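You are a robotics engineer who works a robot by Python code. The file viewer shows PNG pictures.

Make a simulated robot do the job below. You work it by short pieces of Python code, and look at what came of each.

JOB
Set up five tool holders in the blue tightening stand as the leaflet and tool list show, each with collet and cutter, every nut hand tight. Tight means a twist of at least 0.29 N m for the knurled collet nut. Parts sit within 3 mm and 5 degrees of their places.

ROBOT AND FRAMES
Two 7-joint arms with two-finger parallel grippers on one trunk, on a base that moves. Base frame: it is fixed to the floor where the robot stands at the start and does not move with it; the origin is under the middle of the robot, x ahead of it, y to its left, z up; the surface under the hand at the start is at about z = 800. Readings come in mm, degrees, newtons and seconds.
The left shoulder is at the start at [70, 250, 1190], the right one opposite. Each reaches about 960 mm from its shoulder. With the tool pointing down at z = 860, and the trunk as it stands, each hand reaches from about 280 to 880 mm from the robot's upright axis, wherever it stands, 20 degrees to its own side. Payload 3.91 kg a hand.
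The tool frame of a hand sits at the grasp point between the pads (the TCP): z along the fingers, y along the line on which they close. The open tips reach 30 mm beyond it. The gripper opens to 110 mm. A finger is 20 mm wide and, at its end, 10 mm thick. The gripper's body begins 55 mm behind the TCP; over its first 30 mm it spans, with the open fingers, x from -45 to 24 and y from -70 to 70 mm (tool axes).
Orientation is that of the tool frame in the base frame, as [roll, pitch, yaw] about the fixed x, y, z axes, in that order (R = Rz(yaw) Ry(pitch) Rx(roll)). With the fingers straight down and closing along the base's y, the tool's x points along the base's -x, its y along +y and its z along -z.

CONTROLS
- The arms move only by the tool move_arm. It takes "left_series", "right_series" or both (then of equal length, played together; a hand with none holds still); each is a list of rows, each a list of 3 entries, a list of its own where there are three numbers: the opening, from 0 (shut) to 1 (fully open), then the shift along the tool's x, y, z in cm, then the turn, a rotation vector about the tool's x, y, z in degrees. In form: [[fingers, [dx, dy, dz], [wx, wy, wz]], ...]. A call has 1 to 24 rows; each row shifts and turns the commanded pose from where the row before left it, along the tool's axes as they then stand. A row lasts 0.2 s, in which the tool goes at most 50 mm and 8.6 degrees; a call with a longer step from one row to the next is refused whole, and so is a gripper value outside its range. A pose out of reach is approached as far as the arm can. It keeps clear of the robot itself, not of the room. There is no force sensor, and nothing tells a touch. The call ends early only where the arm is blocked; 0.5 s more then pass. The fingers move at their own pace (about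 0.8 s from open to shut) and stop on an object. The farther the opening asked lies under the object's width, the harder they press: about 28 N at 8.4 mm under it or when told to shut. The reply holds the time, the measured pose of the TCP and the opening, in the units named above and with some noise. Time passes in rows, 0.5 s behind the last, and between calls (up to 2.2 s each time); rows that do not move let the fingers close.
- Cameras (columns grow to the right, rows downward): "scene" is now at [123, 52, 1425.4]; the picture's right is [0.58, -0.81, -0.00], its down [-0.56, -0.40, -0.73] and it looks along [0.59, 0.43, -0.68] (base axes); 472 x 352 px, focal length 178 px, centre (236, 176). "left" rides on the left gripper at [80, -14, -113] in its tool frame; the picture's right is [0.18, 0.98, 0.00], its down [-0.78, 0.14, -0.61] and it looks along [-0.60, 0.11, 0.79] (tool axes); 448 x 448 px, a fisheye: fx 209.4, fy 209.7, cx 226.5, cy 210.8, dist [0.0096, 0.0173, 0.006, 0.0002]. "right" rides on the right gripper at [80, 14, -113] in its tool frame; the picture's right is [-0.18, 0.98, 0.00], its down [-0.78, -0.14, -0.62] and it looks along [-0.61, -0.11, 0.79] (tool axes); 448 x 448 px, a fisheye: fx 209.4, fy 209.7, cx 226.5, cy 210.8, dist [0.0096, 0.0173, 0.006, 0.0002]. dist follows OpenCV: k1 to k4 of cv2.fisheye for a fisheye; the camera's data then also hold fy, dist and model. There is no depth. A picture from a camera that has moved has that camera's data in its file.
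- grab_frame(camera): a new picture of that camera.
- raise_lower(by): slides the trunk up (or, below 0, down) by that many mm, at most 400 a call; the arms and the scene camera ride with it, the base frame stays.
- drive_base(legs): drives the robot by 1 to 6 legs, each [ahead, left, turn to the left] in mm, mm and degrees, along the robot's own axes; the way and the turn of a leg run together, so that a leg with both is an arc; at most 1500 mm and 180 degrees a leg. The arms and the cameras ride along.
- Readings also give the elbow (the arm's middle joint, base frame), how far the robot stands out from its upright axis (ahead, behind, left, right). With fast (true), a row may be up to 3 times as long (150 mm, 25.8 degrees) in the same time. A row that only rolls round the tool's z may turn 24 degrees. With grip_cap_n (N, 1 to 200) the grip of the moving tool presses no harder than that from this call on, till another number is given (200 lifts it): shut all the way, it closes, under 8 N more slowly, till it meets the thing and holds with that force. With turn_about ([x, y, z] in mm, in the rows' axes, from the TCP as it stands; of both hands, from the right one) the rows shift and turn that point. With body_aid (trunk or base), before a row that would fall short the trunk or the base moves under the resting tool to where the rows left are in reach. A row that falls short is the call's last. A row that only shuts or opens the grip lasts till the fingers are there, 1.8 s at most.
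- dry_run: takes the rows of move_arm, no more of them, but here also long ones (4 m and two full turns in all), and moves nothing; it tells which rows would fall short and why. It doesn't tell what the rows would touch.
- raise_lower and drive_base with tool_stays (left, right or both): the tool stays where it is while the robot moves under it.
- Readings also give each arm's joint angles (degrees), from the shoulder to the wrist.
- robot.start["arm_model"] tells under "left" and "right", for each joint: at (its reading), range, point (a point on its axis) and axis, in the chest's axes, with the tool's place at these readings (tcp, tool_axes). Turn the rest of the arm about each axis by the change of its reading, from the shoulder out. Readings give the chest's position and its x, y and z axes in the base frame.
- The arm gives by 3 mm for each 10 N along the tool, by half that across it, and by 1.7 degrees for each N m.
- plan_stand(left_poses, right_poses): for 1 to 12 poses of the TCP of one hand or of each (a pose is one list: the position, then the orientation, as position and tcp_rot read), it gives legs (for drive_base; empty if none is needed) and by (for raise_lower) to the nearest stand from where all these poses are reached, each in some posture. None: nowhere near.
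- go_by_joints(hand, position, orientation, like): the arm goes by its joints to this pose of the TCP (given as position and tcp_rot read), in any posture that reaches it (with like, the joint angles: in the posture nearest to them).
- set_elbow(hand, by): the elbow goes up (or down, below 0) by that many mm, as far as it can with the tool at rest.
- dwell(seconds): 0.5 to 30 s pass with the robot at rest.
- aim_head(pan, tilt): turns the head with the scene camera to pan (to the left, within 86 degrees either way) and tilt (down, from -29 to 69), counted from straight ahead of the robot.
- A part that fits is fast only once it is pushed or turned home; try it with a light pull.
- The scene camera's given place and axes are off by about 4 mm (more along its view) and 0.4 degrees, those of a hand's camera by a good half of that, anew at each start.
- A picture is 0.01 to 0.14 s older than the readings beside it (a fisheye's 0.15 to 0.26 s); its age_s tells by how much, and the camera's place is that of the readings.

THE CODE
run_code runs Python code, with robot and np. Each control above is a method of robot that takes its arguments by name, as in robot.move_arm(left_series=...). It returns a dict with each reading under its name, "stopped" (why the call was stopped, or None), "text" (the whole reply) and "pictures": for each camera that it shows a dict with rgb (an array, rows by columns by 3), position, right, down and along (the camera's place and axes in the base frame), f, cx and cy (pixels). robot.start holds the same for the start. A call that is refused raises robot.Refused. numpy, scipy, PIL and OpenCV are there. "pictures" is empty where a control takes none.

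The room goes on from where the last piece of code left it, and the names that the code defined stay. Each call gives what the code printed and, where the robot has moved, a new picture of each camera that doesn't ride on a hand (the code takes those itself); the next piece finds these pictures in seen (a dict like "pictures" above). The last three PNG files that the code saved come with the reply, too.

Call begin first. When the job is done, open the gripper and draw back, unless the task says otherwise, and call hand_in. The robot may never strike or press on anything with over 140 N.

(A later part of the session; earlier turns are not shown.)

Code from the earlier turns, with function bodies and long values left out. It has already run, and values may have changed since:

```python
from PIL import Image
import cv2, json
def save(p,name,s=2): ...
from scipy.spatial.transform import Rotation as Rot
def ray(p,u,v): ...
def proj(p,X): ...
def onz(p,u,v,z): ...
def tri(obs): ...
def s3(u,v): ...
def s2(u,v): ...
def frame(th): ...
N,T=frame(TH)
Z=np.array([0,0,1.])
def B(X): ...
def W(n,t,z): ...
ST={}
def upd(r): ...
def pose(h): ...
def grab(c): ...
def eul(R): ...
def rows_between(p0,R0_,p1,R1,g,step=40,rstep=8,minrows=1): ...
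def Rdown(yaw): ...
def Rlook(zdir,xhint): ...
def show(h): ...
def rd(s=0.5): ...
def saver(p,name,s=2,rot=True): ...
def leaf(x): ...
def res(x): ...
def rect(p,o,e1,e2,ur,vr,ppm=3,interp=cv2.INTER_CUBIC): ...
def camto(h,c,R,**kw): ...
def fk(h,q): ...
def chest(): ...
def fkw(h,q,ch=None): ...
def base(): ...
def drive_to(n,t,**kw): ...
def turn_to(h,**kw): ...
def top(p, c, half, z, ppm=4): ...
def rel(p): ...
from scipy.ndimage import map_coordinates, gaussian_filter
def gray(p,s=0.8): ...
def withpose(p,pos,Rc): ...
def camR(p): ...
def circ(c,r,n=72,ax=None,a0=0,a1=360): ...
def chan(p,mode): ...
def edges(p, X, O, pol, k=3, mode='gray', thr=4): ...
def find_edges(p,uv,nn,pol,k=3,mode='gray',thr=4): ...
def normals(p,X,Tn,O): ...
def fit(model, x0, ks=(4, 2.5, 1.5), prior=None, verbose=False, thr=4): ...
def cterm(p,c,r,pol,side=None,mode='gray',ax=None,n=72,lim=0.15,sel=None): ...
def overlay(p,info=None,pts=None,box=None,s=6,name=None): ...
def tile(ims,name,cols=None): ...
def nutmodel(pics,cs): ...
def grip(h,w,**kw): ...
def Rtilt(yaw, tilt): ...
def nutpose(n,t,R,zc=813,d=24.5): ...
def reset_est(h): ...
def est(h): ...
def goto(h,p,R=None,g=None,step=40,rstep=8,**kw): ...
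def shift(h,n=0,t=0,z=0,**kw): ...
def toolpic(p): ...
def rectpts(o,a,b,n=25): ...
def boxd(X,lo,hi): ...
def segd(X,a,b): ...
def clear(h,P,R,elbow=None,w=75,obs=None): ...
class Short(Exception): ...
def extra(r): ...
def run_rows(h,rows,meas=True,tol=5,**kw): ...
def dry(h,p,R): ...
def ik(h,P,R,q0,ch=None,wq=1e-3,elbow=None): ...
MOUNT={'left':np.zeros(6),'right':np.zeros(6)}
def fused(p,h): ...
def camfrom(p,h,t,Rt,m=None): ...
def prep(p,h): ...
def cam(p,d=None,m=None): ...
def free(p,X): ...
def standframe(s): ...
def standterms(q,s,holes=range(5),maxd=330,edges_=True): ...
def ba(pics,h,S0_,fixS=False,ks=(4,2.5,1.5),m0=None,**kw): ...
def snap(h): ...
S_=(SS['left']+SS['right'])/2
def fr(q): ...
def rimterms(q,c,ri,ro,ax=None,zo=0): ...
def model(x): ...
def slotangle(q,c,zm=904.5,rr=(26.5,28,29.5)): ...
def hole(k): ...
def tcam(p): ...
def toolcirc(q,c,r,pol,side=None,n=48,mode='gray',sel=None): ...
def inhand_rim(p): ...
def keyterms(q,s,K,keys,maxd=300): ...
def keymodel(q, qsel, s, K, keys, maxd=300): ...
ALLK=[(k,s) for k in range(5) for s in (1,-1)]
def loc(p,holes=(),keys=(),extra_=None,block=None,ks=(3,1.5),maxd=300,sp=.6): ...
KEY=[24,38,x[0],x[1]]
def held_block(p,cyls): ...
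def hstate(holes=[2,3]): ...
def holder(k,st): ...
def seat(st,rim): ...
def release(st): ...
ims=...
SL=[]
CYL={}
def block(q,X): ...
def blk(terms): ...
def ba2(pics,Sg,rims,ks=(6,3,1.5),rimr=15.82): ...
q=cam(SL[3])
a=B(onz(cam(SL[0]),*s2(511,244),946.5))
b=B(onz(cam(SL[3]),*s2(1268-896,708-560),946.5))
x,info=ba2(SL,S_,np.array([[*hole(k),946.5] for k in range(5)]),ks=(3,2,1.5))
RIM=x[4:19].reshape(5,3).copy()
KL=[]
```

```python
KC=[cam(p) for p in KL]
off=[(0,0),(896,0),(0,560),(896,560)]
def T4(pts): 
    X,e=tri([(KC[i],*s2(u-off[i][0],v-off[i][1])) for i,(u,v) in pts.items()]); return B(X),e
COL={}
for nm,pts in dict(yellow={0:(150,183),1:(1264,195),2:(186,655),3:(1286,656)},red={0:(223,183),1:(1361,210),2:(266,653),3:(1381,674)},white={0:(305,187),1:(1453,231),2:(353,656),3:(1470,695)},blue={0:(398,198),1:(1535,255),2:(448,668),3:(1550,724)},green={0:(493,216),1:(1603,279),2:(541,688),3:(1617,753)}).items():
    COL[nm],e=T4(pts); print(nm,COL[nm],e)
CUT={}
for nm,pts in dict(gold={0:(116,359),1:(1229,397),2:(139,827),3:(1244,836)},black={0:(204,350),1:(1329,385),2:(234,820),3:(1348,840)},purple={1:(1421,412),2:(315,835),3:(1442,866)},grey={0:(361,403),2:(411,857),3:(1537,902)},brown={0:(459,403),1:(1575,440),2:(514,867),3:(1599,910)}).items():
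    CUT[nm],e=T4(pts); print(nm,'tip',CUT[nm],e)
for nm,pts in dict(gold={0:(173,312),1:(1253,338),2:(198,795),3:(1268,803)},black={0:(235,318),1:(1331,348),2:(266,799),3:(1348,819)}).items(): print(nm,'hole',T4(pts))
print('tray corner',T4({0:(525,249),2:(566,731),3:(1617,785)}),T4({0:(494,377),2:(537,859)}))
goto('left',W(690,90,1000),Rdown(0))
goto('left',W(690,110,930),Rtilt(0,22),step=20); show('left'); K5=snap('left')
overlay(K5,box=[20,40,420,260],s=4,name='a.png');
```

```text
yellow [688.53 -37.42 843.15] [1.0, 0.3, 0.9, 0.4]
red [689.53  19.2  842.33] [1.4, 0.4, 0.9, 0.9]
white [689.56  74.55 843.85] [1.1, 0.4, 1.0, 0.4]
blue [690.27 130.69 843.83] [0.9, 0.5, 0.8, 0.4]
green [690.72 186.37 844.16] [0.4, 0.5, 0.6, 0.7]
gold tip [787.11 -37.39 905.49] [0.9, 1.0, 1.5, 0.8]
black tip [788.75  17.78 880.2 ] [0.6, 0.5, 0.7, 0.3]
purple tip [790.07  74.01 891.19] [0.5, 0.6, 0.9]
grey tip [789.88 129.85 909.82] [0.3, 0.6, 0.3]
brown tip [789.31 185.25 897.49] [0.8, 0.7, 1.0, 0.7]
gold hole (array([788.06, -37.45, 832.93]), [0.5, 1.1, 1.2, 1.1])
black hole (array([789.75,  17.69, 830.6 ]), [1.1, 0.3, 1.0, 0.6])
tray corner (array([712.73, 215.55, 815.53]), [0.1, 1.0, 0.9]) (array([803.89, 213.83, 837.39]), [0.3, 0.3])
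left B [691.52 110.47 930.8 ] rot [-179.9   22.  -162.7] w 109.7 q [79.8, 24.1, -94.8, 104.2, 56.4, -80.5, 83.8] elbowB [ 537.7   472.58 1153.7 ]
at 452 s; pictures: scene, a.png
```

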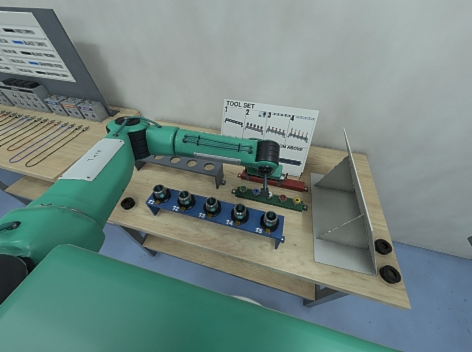

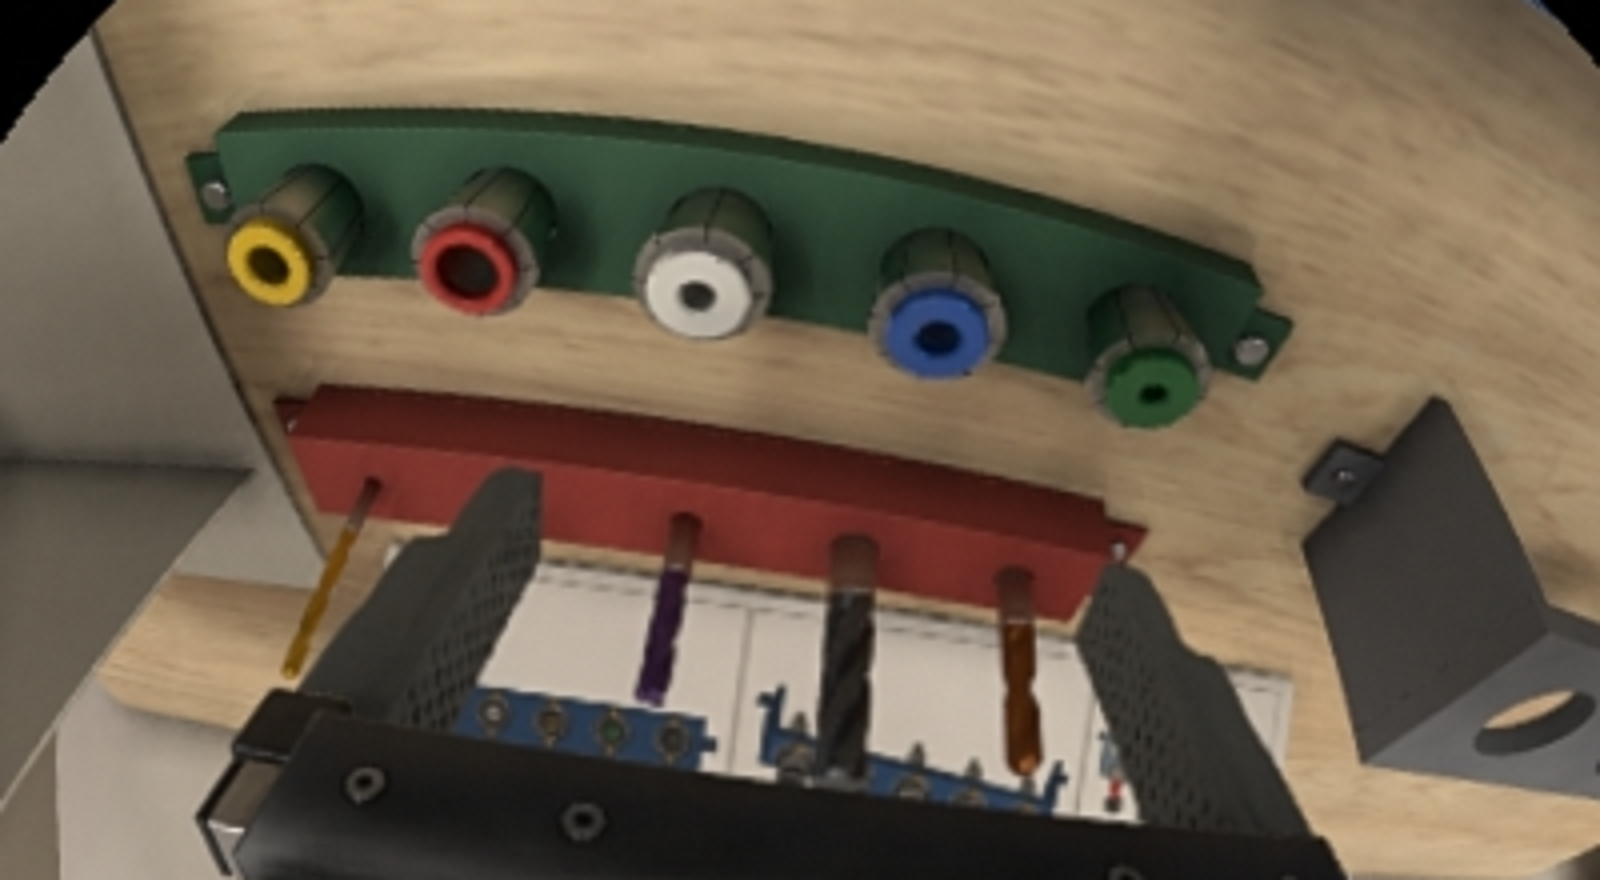

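```python
KC5=cam(K5); KA=KC+[KC5]
def colorchan(p,nm):
    a=p['rgb'].astype(float); R_,G_,B_=a[...,0],a[...,1],a[...,2]
    g=dict(yellow=(R_+G_)/2-B_,red=R_-(G_+B_)/2,blue=B_-R_,green=G_-R_,white=a.mean(2))[nm]
    p['_'+nm]=gaussian_filter(g,.5); return nm
def capterm(q,nm,c,r,side=None):
    if '_'+nm not in q: colorchan(q,nm)
    return cterm(q,c,r,-1,side,mode=nm,sel=fr(q),n=36)
for q in KA:
    for nm in COL: colorchan(q,nm)
BORE=dict(red=8,green=3,yellow=6,white=4,blue=5)
for nm in ['yellow','red','blue']:
    c=COL[nm]
    def model(x):
        out=[]
        for q in KA:
            out.append(capterm(q,nm,W(*x[:3]),x[3],'far')); out.append(cterm(q,W(*x[:3]),x[4],1,None,mode=nm,sel=fr(q),n=24))
            out.append(capterm(q,nm,W(x[0],x[1],x[5]),x[3],'near'))
        return out
    x,info=fit(model,[*c,12.5,BORE[nm],839],ks=(2.5,1.5),thr=6); print(nm,x,info['rms'])
c=COL['white']
def model(x):
    return [cterm(q,W(*x[:3]),x[3],-1,None,sel=lambda X,O:np.abs(O@T)>.6,n=72) for q in KA if abs(B(q['position'])[1]-c[1])<90]
x,info=fit(model,[c[0],c[1],839,16.5],ks=(2.5,1.5),thr=6); print('shoulder',x,info['rms'])
a=rect(KC5,W(690,103,0),-T,Z,(-60,60),(795,865),10)
for z in range(800,861,10): cv2.line(a,(0,(865-z)*10),(30,(865-z)*10),(255,255,0),1)
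pts=np.concatenate([circ(W(c[0],c[1],z),r,48)[0] for z,r in [(843.5,12.5),(839.5,16.5),(815,13.2)]])
tile([a,overlay(KC5,pts=pts,box=[160,75,230,135],s=10)],'a.png')
```

```text
yellow [688.14 -37.34 844.52  11.69   5.65 843.27] 0.4372877460826418
red [688.76  18.51 843.71  12.12   7.5  842.81] 0.41100289232992837
blue [689.83 130.68 843.35  11.84   4.7  840.53] 0.44008659525151606
shoulder [689.14  73.82 836.63  15.64] 0.6248721202906203
at 452 s; pictures: none, as the robot has not moved
```

```python
def tile(ims,name,cols=None):
    cols=cols or len(ims); h=max(i.shape[0] for i in ims); w=max(i.shape[1] for i in ims); rws=-(-len(ims)//cols)
    o=np.zeros((h*rws,w*cols,3),np.uint8)
    for k,i in enumerate(ims): o[k//cols*h:k//cols*h+i.shape[0],k%cols*w:k%cols*w+i.shape[1]]=i
    im=Image.fromarray(o); im.thumbnail((1900,1900),Image.LANCZOS); im.save(name)
goto('left',W(680,135,940),Rtilt(-45,15),g=70/110,step=20)
goto('left',W(690,150,895),Rtilt(-90,25),step=15); show('left'); K6=snap('left'); q=cam(K6)
print(B(q['position']))
pts=np.concatenate([circ(W(*COL[nm][:2],z),r,48)[0] for z,r in [(843.7,12),(839.5,16.5),(815,13.2)] for nm in ['green','blue']])
tile([overlay(K6,box=[160,70,300,230],s=6),overlay(K6,pts=pts,box=[160,70,300,230],s=6)],'a.png')
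```

```text
left B [690.7  151.09 895.4 ] rot [179.9  25.  107.4] w 69.5 q [76.0, 35.6, -92.9, 96.2, 90.8, -58.7, -33.2] elbowB [ 496.54  542.92 1134.7 ]
[676.79 271.44 964.98]
at 456 s; pictures: scene, a.png
```

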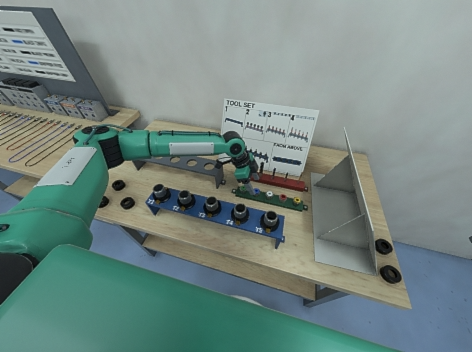

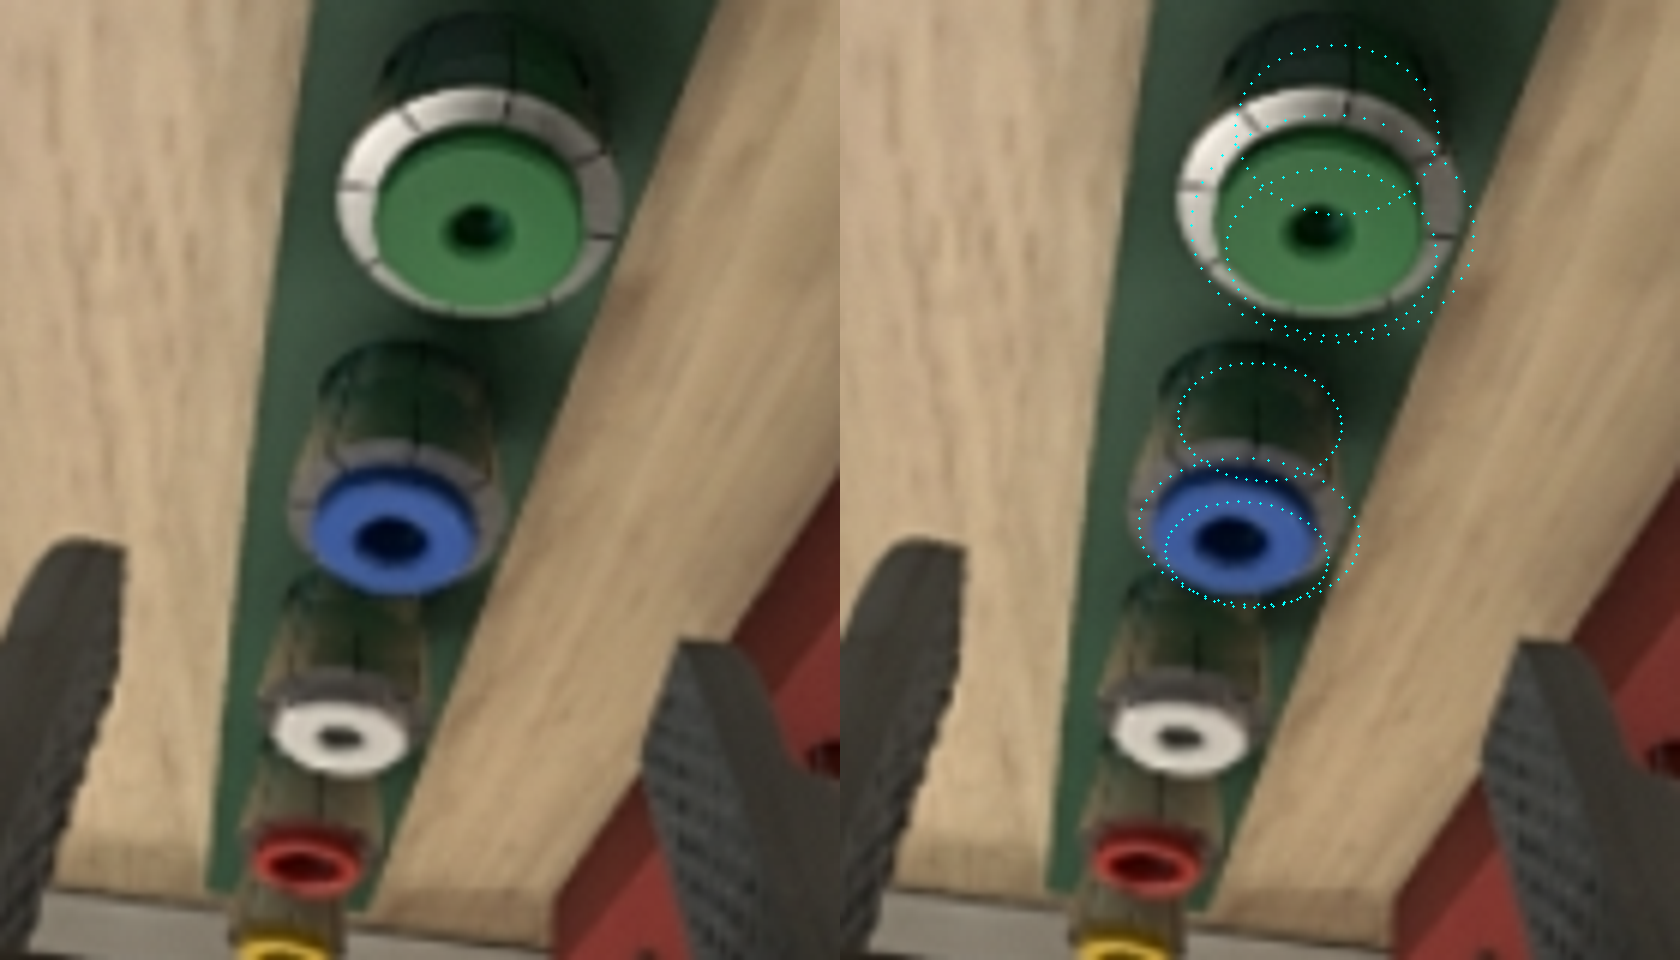

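```python
KC6=cam(K6)
for nm in COL: colorchan(KC6,nm)
X,e=tri([(KC6,160+478/6-.5,70+228/6-.5),(KC5,20+1152/4-.5,40+393/4-.5),(KC[0],*s2(493,216)),(KC[2],*s2(541,128))]); print(B(X),e)
X,e=tri([(KC6,160+391/6-.5,70+540/6-.5),(KC5,20+937/4-.5,40+339/4-.5),(KC[0],*s2(398,198)),(KC[2],*s2(448,108))]); print(B(X),e)
print(B(onz(KC6,160+478/6-.5,70+228/6-.5,841)),B(onz(KC6,160+391/6-.5,70+540/6-.5,841)),B(onz(KC6,160+341/6-.5,70+737/6-.5,841)),B(onz(KC6,160+305/6-.5,70+866/6-.5,841)))
# single view: size of cap against size of shoulder
def model(x):
    return [capterm(KC6,'green',W(x[0],x[1],841),x[2],'far'),cterm(KC6,W(x[0],x[1],x[3]),x[4],-1,None,sel=lambda X,O:(O@N<.5)&(O@T>-.6))]
x,info=fit(model,[689.3,188,12,836,16.5],ks=(3,2,1.5),thr=6); print(x,info['rms'])
tile([overlay(KC6,info,box=[200,70,280,135],s=12)],'a.png')
```

```text
[690.62 186.9  842.52] [0.6, 0.4, 0.8, 0.4]
[689.83 130.66 843.32] [0.8, 0.1, 0.8, 1.1]
[690.21 186.15 841.  ] [689.27 128.02 841.  ] [688.86  70.1  841.  ] [687.54  12.37 841.  ]
[690.29 186.21  12.18 837.24  16.68] 0.13239988335632996
at 456 s; pictures: a.png
```

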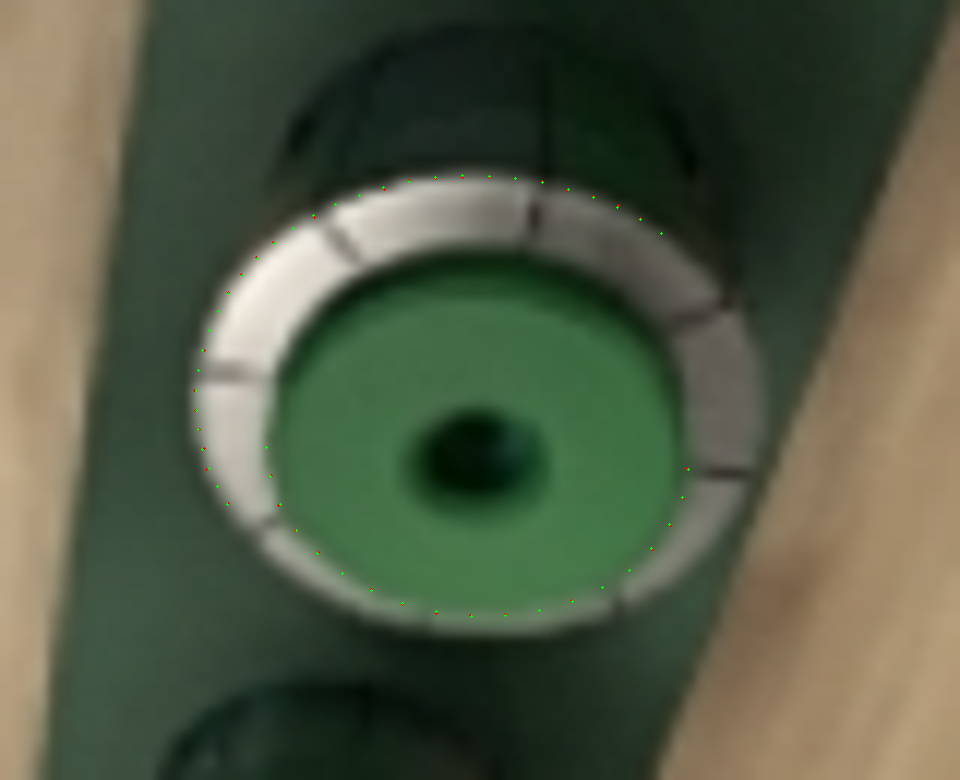

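```python
goto('left',W(680,135,945),Rtilt(-45,10),step=20); goto('left',W(690,60,945),Rdown(0),step=25)
def capfit(q,nm,c,z=None,ks=(4,2.5,1.5)):
    colorchan(q,nm)
    def model(x):
        cc=W(x[0],x[1],x[2] if z is None else z)
        return [capterm(q,nm,cc,12.05,'far'),capterm(q,nm,cc-2.6*Z,12.05,'near')] if nm!='white' else [capterm(q,nm,cc,12.05)]
    x,info=fit(model,c[:3] if z is None else c[:2],ks=ks,thr=6); return x,info
def pickcol(nm):
    c=COL[nm]; R=Rdown(0)
    goto('left',W(c[0],c[1],930),R,g=45/110); goto('left',W(c[0],c[1],885),R,step=15)
    p=snap('left'); q=cam(p); x,info=capfit(q,nm,c,843); d=x-B(p['F'][0])[:2]; print(nm,'cap',x,'delta',d,info['rms'],info['n'])
    assert np.abs(d).max()<4
    e=B(est('left')[0]); shift('left',n=d[0],t=d[1],z=862-e[2],step=8)
    p1=snap('left'); w=grip('left',0); print('w',w); p2=snap('left')
    return p1,p2
p1,p2=pickcol('red'); show('left')
shift('left',z=22,step=6); p3=snap('left')
tile([overlay(p,box=[160,100,300,230],s=4) for p in (p1,p2,p3)],'a.png')
```

```text
red cap [689.04  19.66] delta [0.87 0.07] 0.29567662710228876 [19, 17]
w 31.4
left B [690.55  18.92 862.9 ] rot [ 179.8    0.  -162.5] w 31.4 q [76.5, 7.5, -97.6, 78.2, 78.3, -78.5, 72.5] elbowB [ 559.02  357.65 1132.2 ]
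at 467 s; pictures: scene, a.png
```

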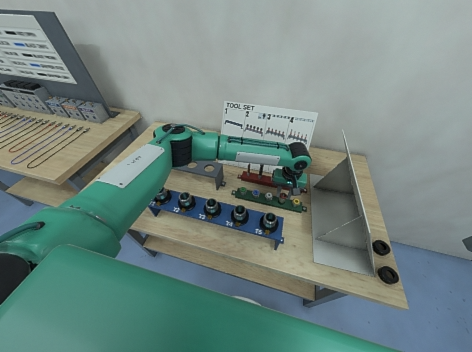

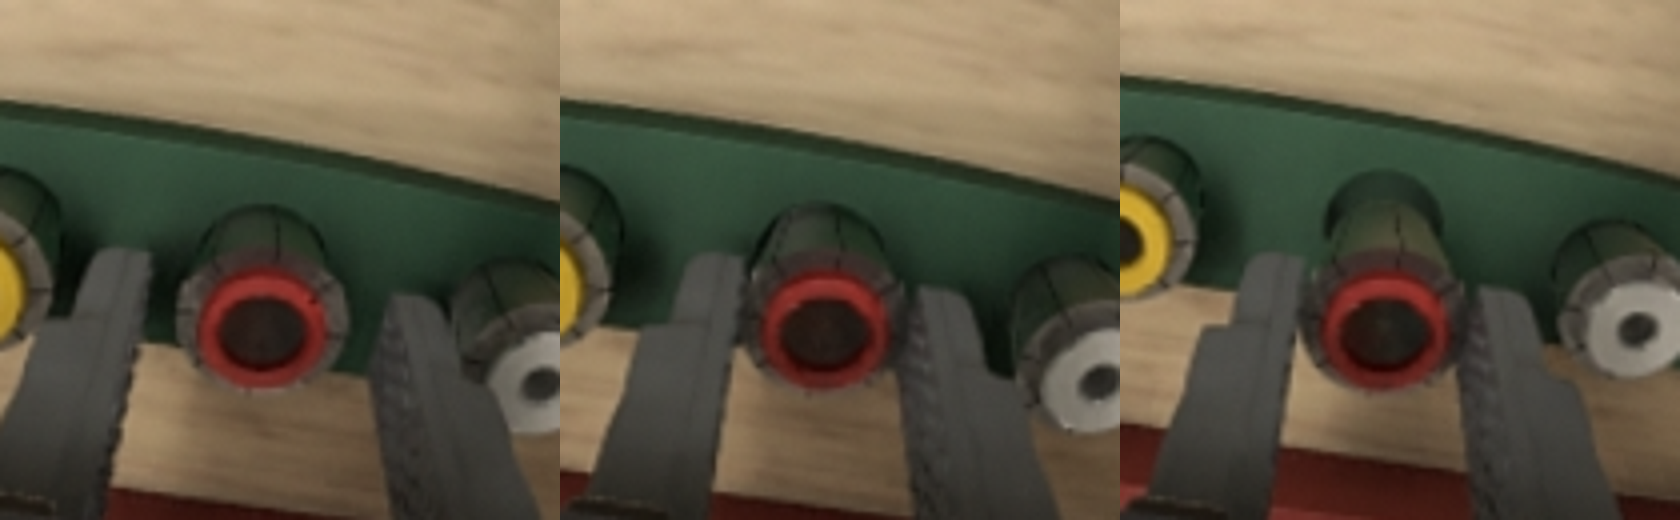

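```python
def inhand_cap(p,nm,z=None):
    q=tcam(p); colorchan(q,nm)
    def model(x):
        c=np.r_[x[:2],x[2] if z is None else z]
        if nm=='white': return [toolcirc(q,c,12.05,-1,None,mode=nm)]
        return [toolcirc(q,c,12.05,-1,'far',mode=nm),toolcirc(q,c+[0,0,2.6],12.05,-1,'near',mode=nm)]
    x,info=fit(model,[0,0,19.5] if z is None else [0,0],ks=(4,2,1.5),thr=6); return x,info['rms']
def locs(p,rims=(),held=None):
    if held: held_block(p,held)
    ex=lambda q:[cterm(q,W(*RIM[k]),15.82,1,sel=fr(q),n=48) for k in rims]
    def model(x):
        q=cam(p,x); tt=standterms(q,S_,holes=[],maxd=300)+keymodel(q,q,S_,KEY,ALLK)
        if 'cb' not in p: p['cb']=[~block(q,t_[1]) for t_ in tt]
        return [(a,X,Tn,O,ss&cb,pol,m) for (a,X,Tn,O,ss,pol,m),cb in zip(tt,p['cb'])]+ex(q)
    x,info=fit(model,np.zeros(6),ks=(3,1.5),prior=lambda x:x/np.array([.6,.6,.6,.12,.12,.12])*.25,thr=8)
    p['d']=x; p['info']=info; t,Rt=p['F']; p['L']=(t+x[:3],Rot.from_rotvec(np.radians(x[3:])).as_matrix()@Rt)
    return p['L']
HCOL=[(17,18,26),(14,26,62)]
def overcol(nm,st):
    shift('left',z=1040-B(est('left')[0])[2],step=30)
    goto('left',W(*RIM[st][:2],1040),Rdown(0)); goto('left',W(*RIM[st][:2],1016),Rdown(0),step=10)
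    p=snap('left'); t,Rt=locs(p,[k for k in (st-1,st,st+1) if 0<=k<5 and k not in FILLED],HCOL)
    c,r=inhand_cap(p,nm); c2,r2=inhand_cap(p,nm,19.5); cap=B(t+Rt@np.r_[c2,19.5])
    print('inhand',c,r,c2,r2,'cap',cap,'rim',RIM[st],p['d'],p['info']['rms'],p['info']['n']); return p,cap
FILLED=set()
p1,cap=overcol('red',0)
d=RIM[0][:2]-cap[:2]; shift('left',n=d[0],t=d[1],z=-25,step=6); p2=snap('left')
t,Rt=locs(p2,[1],HCOL); print(B(t),inhand_cap(p2,'red'))
tile([overlay(p,p['info'],box=[140,70,320,230],s=5) for p in (p1,p2)],'a.png')
```

```text
inhand [-0.94  0.67 23.54] 0.3158535584122984 [1.3  0.22] 0.7343289398694339 cap [530.58 461.07 996.76] rim [533.   461.45 947.24] [ 1.04  0.88  0.01 -0.2   0.12 -0.02] 0.1519036760085703 [52, 4, 0, 48]
[535.57 461.89 989.95] (array([-0.47,  0.59, 22.75]), 0.29010716421895916)
at 476 s; pictures: scene, a.png
```

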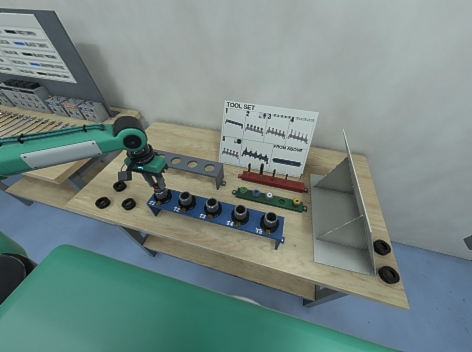

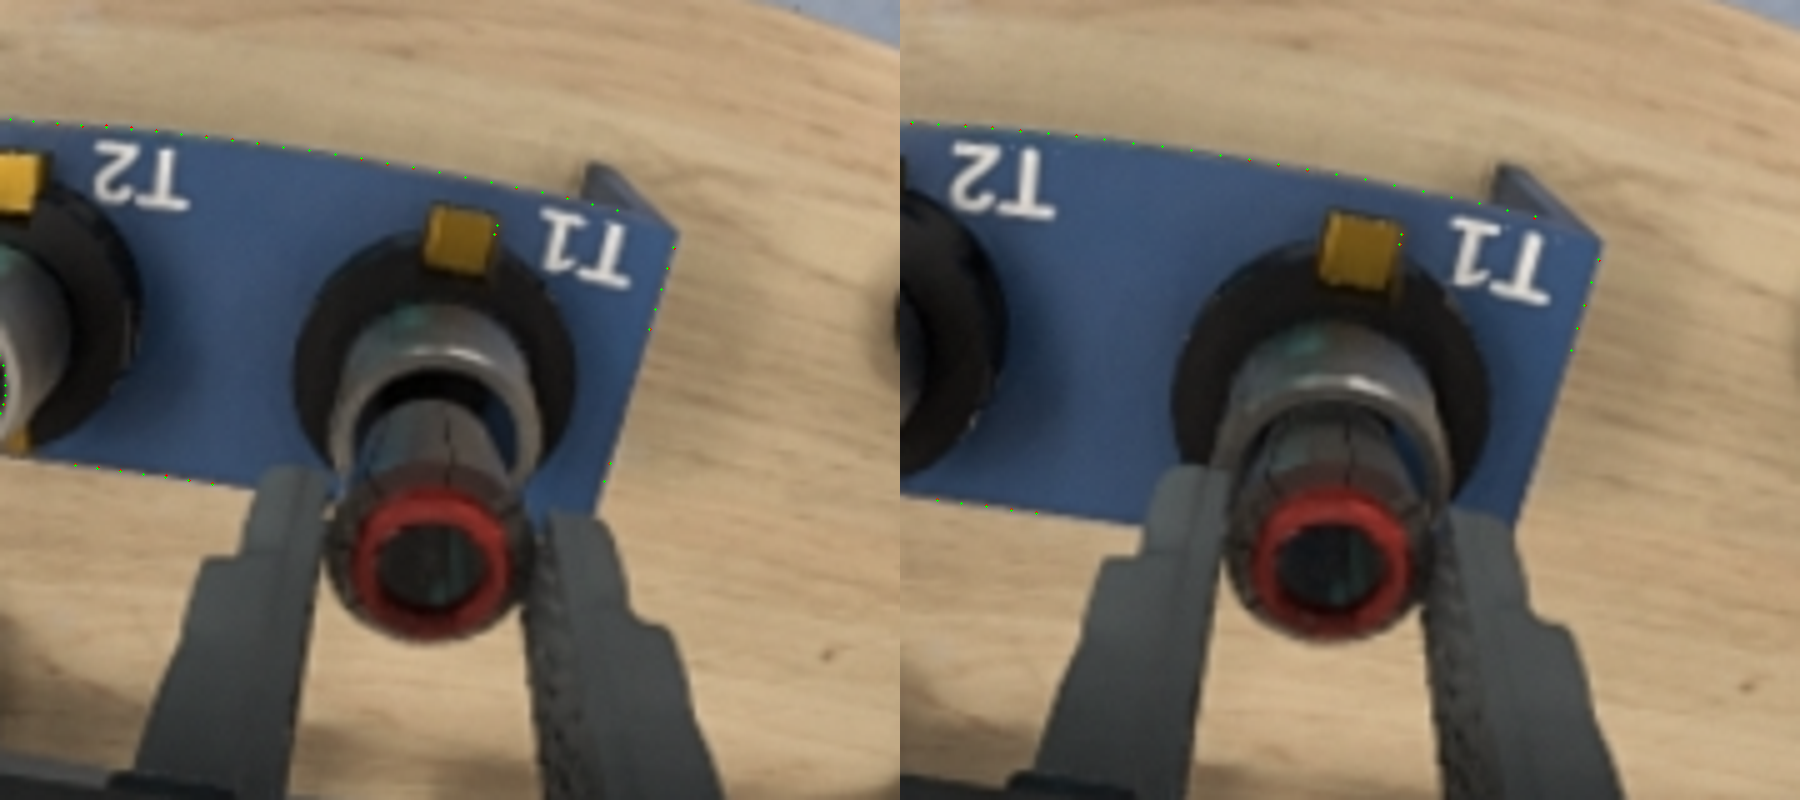

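```python
shift('left',n=-1.2,t=-0.4,z=-11.5,step=3); p1=snap('left'); t,Rt=locs(p1,[1],HCOL); print(B(t),B(p1['est'][0]),inhand_cap(p1,'red',19.5))
grip('left',45); p2=snap('left'); t,Rt=locs(p2,[1],HCOL); print(B(t),inhand_cap(p2,'red',19.5))
shift('left',z=30,step=10); p3=snap('left'); locs(p3,[1])
goto('left',W(520,420,1010),Rtilt(0,20)); p4=snap('left'); locs(p4,[1,2])
qs=[cam(p,p['d']) for p in (p2,p3,p4)]
for q in qs: colorchan(q,'red')
def capmulti(qs,nm,c):
    for q in qs: colorchan(q,nm)
    def model(x):
        out=[]
        for q in qs:
            out+=[capterm(q,nm,W(*x[:3]),x[3],'far'),capterm(q,nm,W(*x[:3])-2.6*Z,x[3],'near')] if nm!='white' else [capterm(q,nm,W(*x[:3]),x[3])]
        return out
    return fit(model,[*c,12],ks=(5,3,1.5),thr=6)
x,info=capmulti(qs,'red',[*RIM[0][:2],956]); print(x,info['rms'],RIM[0])
tile([overlay(p,box=[160,90,300,230],s=5) for p in (p1,p2,p3)]+[overlay(p4,box=[220,100,360,240],s=5)],'a.png',2)
```

```text
[535.   460.78 979.04] [533.83 460.99 979.09] (array([1.42, 0.17]), 0.583039410666556)
[535.1  460.51 979.27] (array([4.31, 0.77]), 1.239230073748648)
[532.51 461.48 956.2   11.79] 0.150955503186938 [533.   461.45 947.24]
at 482 s; pictures: scene, a.png
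```

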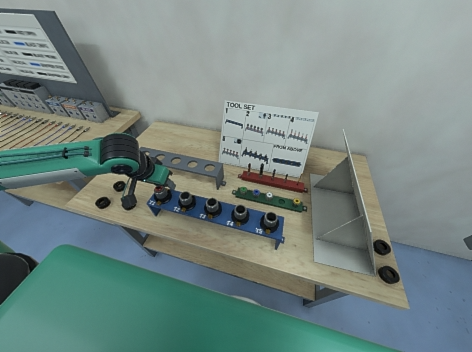

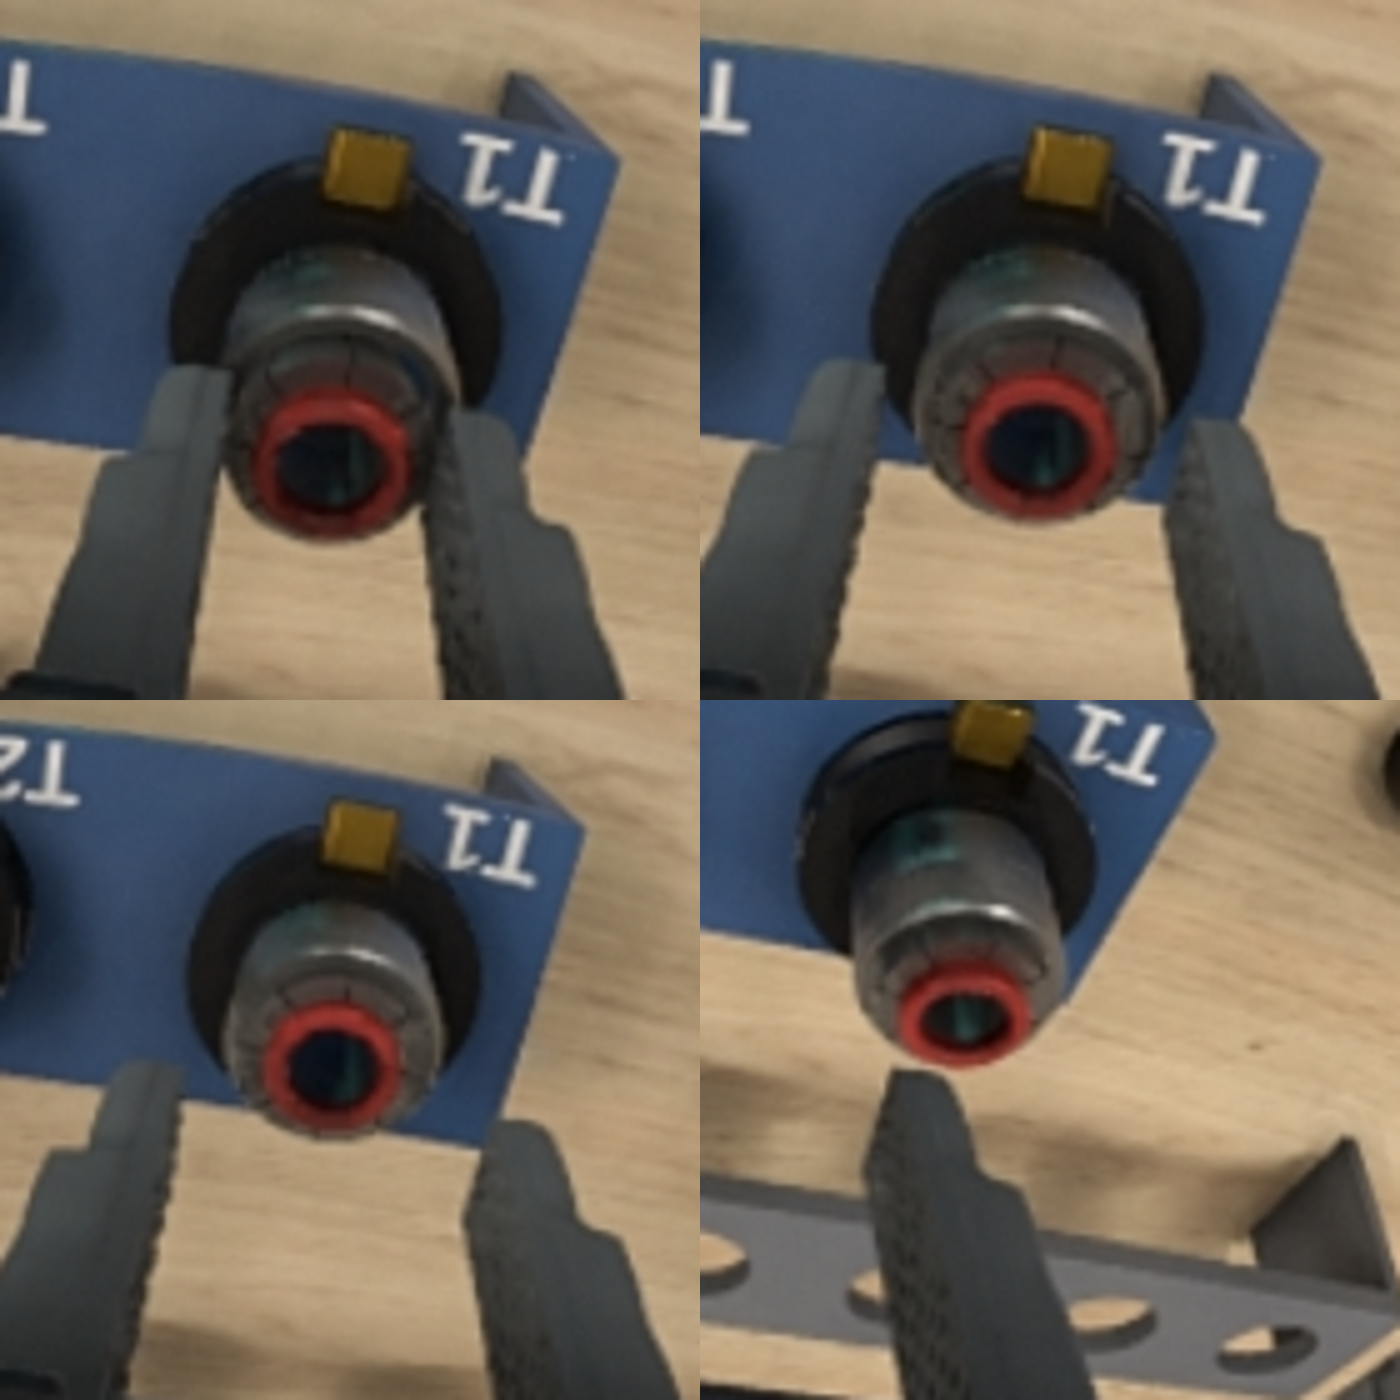

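```python
FILLED.add(0); CYL[0]=[(33,896,914),(22,912,958)]
def collet(nm,st):
    goto('left',est('left')[0]*[1,1,0]+1020*Z,Rdown(0))
    goto('left',W(COL[nm][0],COL[nm][1],1020),Rdown(0))
    pa,pb=pickcol(nm); assert 29<ST['left_grip_width']<34
    shift('left',z=22,step=6)
    p1,cap=overcol(nm,st); d=RIM[st][:2]-cap[:2]; assert np.abs(d).max()<5
    shift('left',n=d[0]-.4,t=d[1],z=-25,step=6)
    p2=snap('left'); t,Rt=locs(p2,[k for k in (st-1,st+1) if 0<=k<5 and k not in FILLED],HCOL); c2,_=inhand_cap(p2,nm,19.5); cap=B(t+Rt@np.r_[c2,19.5]); d=RIM[st][:2]-cap[:2]; print('second',d)
    shift('left',n=.7*(d[0]-.4),t=.7*d[1],z=978.3-B(t)[2],step=3)
    grip('left',45); p3=snap('left'); shift('left',z=35,step=10); p4=snap('left')
    FILLED.add(st); CYL[st]=[(33,896,914),(22,912,958)]
    t,Rt=locs(p4,[k for k in (st-1,st+1) if 0<=k<5 and k not in FILLED]); x,info=capfit(cam(p4,p4['d']),nm,[*RIM[st][:2],956.2],956.2); print('seated cap minus rim',x-RIM[st][:2],info['rms'])
    return [overlay(p,box=[160,90,300,230],s=3) for p in (pb,p1,p2,p4)]
ims=collet('green',1)+collet('yellow',2); tile(ims,'a.png',4)
```

```text
green cap [689.8  187.19] delta [0.42 0.54] 0.31075752729710304 [19, 17]
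w 31.7
inhand [ 1.54  0.01 18.75] 0.5238777583667344 [1.1  0.13] 0.5950214625940169 cap [530.53 362.44 996.93] rim [532.03 361.73 946.57] [-0.38 -0.3   0.47 -0.05  0.34  0.02] 0.1406734239102648 [67, 6, 5, 48]
second [-0.48  0.04]
seated cap minus rim [-0.8   0.04] 0.29206279181009104
yellow cap [689.15 -37.44] delta [2.65 1.06] 0.14356391010392597 [19, 17]
w 31.7
inhand [-0.42  0.85 21.82] 0.1664872410911263 [0.9  0.53] 0.4369682006646931 cap [531.19 263.48 996.58] rim [530.87 261.92 946.83] [0.56 0.91 0.62 0.01 0.28 0.05] 0.19256888573882913 [70, 6, 14, 48]
second [ 2.11 -0.6 ]
seated cap minus rim [-0.83  0.03] 0.45531613071357335
at 528 s; pictures: scene, a.png
```

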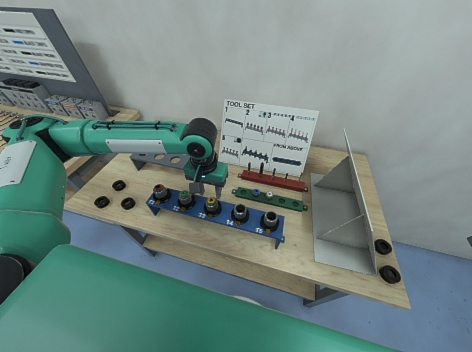

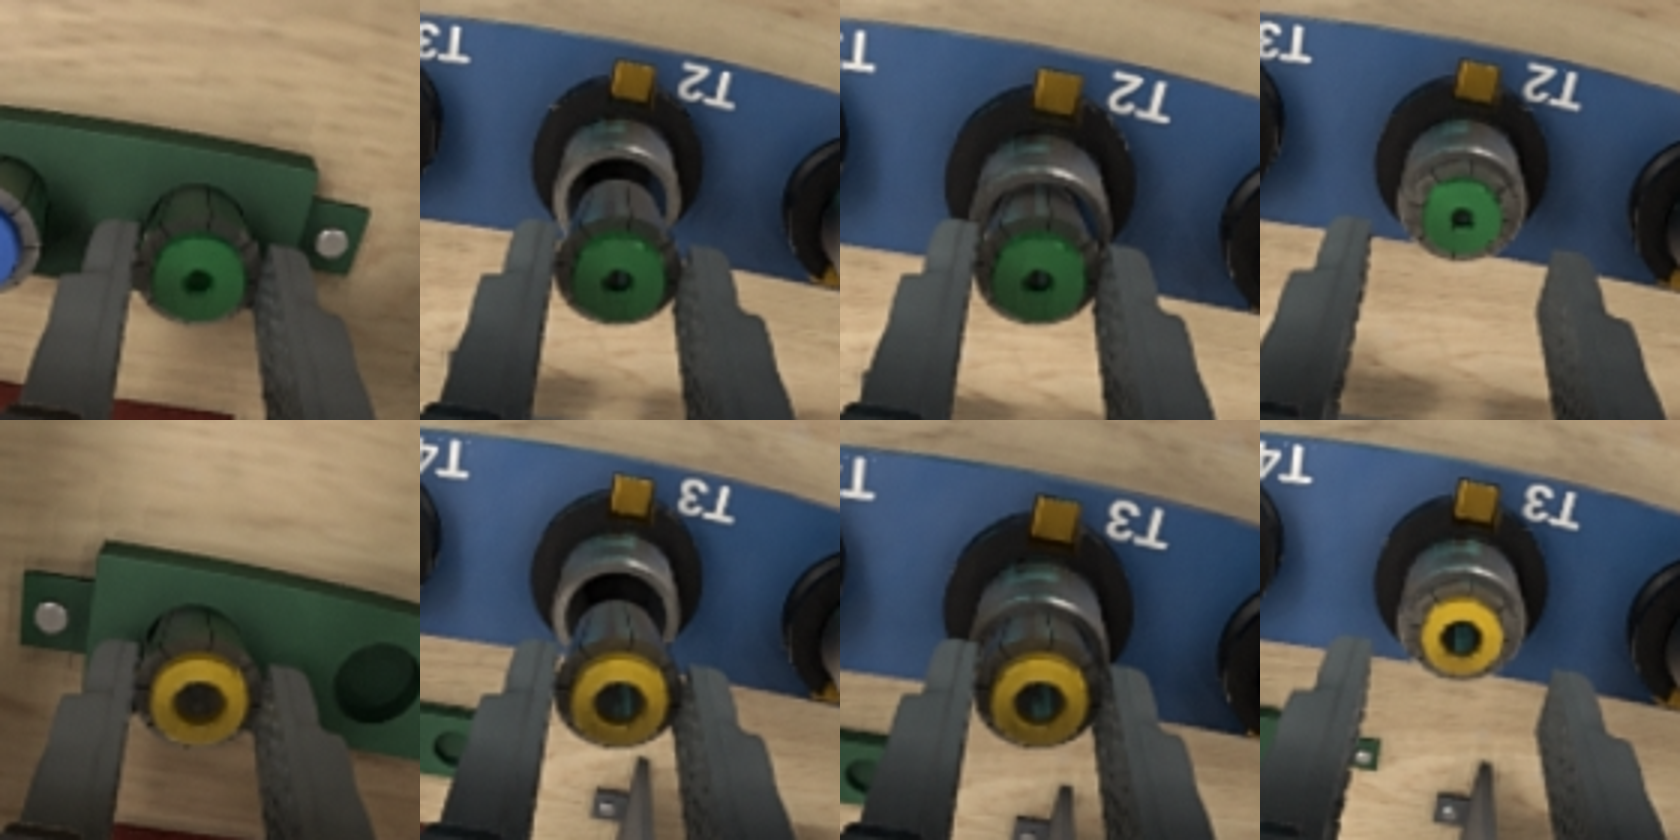

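```python
ims=collet('white',3)+collet('blue',4); tile(ims,'a.png',4)
```

```text
white cap [689.83  74.95] delta [1.37 0.99] 0.23422706462318965 [36]
w 31.5
inhand [ 2.32  0.27 16.58] 0.7216430269831338 [0.7  0.59] 0.582432065180236 cap [529.53 162.39 996.44] rim [529.66 162.05 946.68] [-1.08  0.36  0.77 -0.1   0.25  0.1 ] 0.1381433339823556 [65, 6, 11, 48]
second [0.99 0.1 ]
seated cap minus rim [-0.74 -0.06] 0.1565841087390906
blue cap [690.21 131.21] delta [ 0.16 -0.15] 0.28296098300399486 [19, 17]
w 31.9
inhand [-1.4   0.56 20.58] 0.16538641120573133 [-0.76  0.46] 0.2859107879396254 cap [530.55  62.48 997.28] rim [528.93  61.56 947.19] [ 0.14  0.44  0.12 -0.06  0.43  0.01] 0.17467902673641567 [45, 4, 13]
second [0.61 0.91]
seated cap minus rim [-0.51 -0.3 ] 0.16091529264397544
at 568 s; pictures: scene, a.png
```

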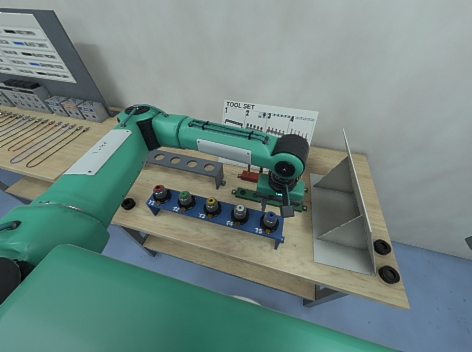

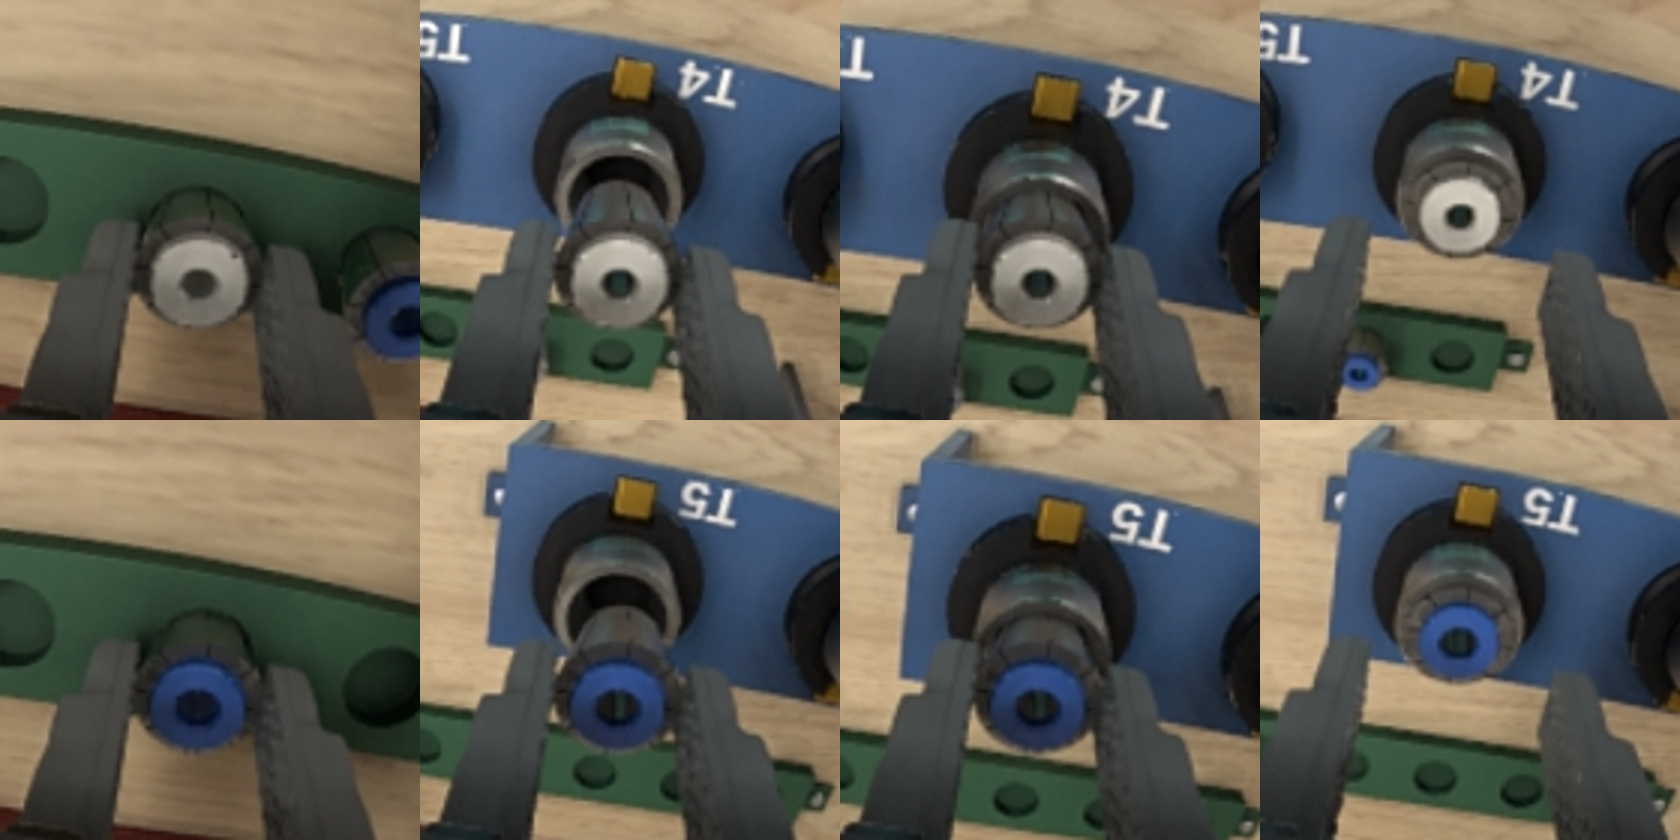

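```python
goto('left',W(700,120,1030),Rdown(0),g=60/110)
UL=[]
for (n,t,z,yaw) in [(775,210,965,-90),(775,150,965,-90),(775,70,965,-90),(775,10,965,-90)]:
    goto('left',W(n,t,z),Rtilt(yaw,10)); UL.append(snap('left')); show('left')
tile([overlay(p,box=[160,30,290,240],s=4) for p in UL],'a.png')
```

```text
left B [774.67 209.24 966.1 ] rot [179.8   9.9 107.7] w 59.6 q [80.0, 31.1, -85.0, 81.9, 87.8, -80.6, -40.1] elbowB [ 518.94  515.51 1165.4 ]
left B [777.  150.1 964.8] rot [-179.9    9.8  107.7] w 59.6 q [80.5, 24.2, -85.9, 78.9, 87.2, -80.4, -36.2] elbowB [ 537.25  470.52 1167.  ]
left B [777.1   66.61 964.5 ] rot [-179.9    9.7  107.7] w 59.6 q [80.3, 14.2, -85.3, 72.5, 85.5, -80.9, -32.5] elbowB [ 558.68  405.47 1161.9 ]
left B [774.18   8.49 966.2 ] rot [-179.9    9.7  107.7] w 59.6 q [81.4, 6.6, -86.4, 66.7, 86.0, -80.4, -30.6] elbowB [ 566.91  354.74 1162.7 ]
at 577 s; pictures: scene, a.png
```

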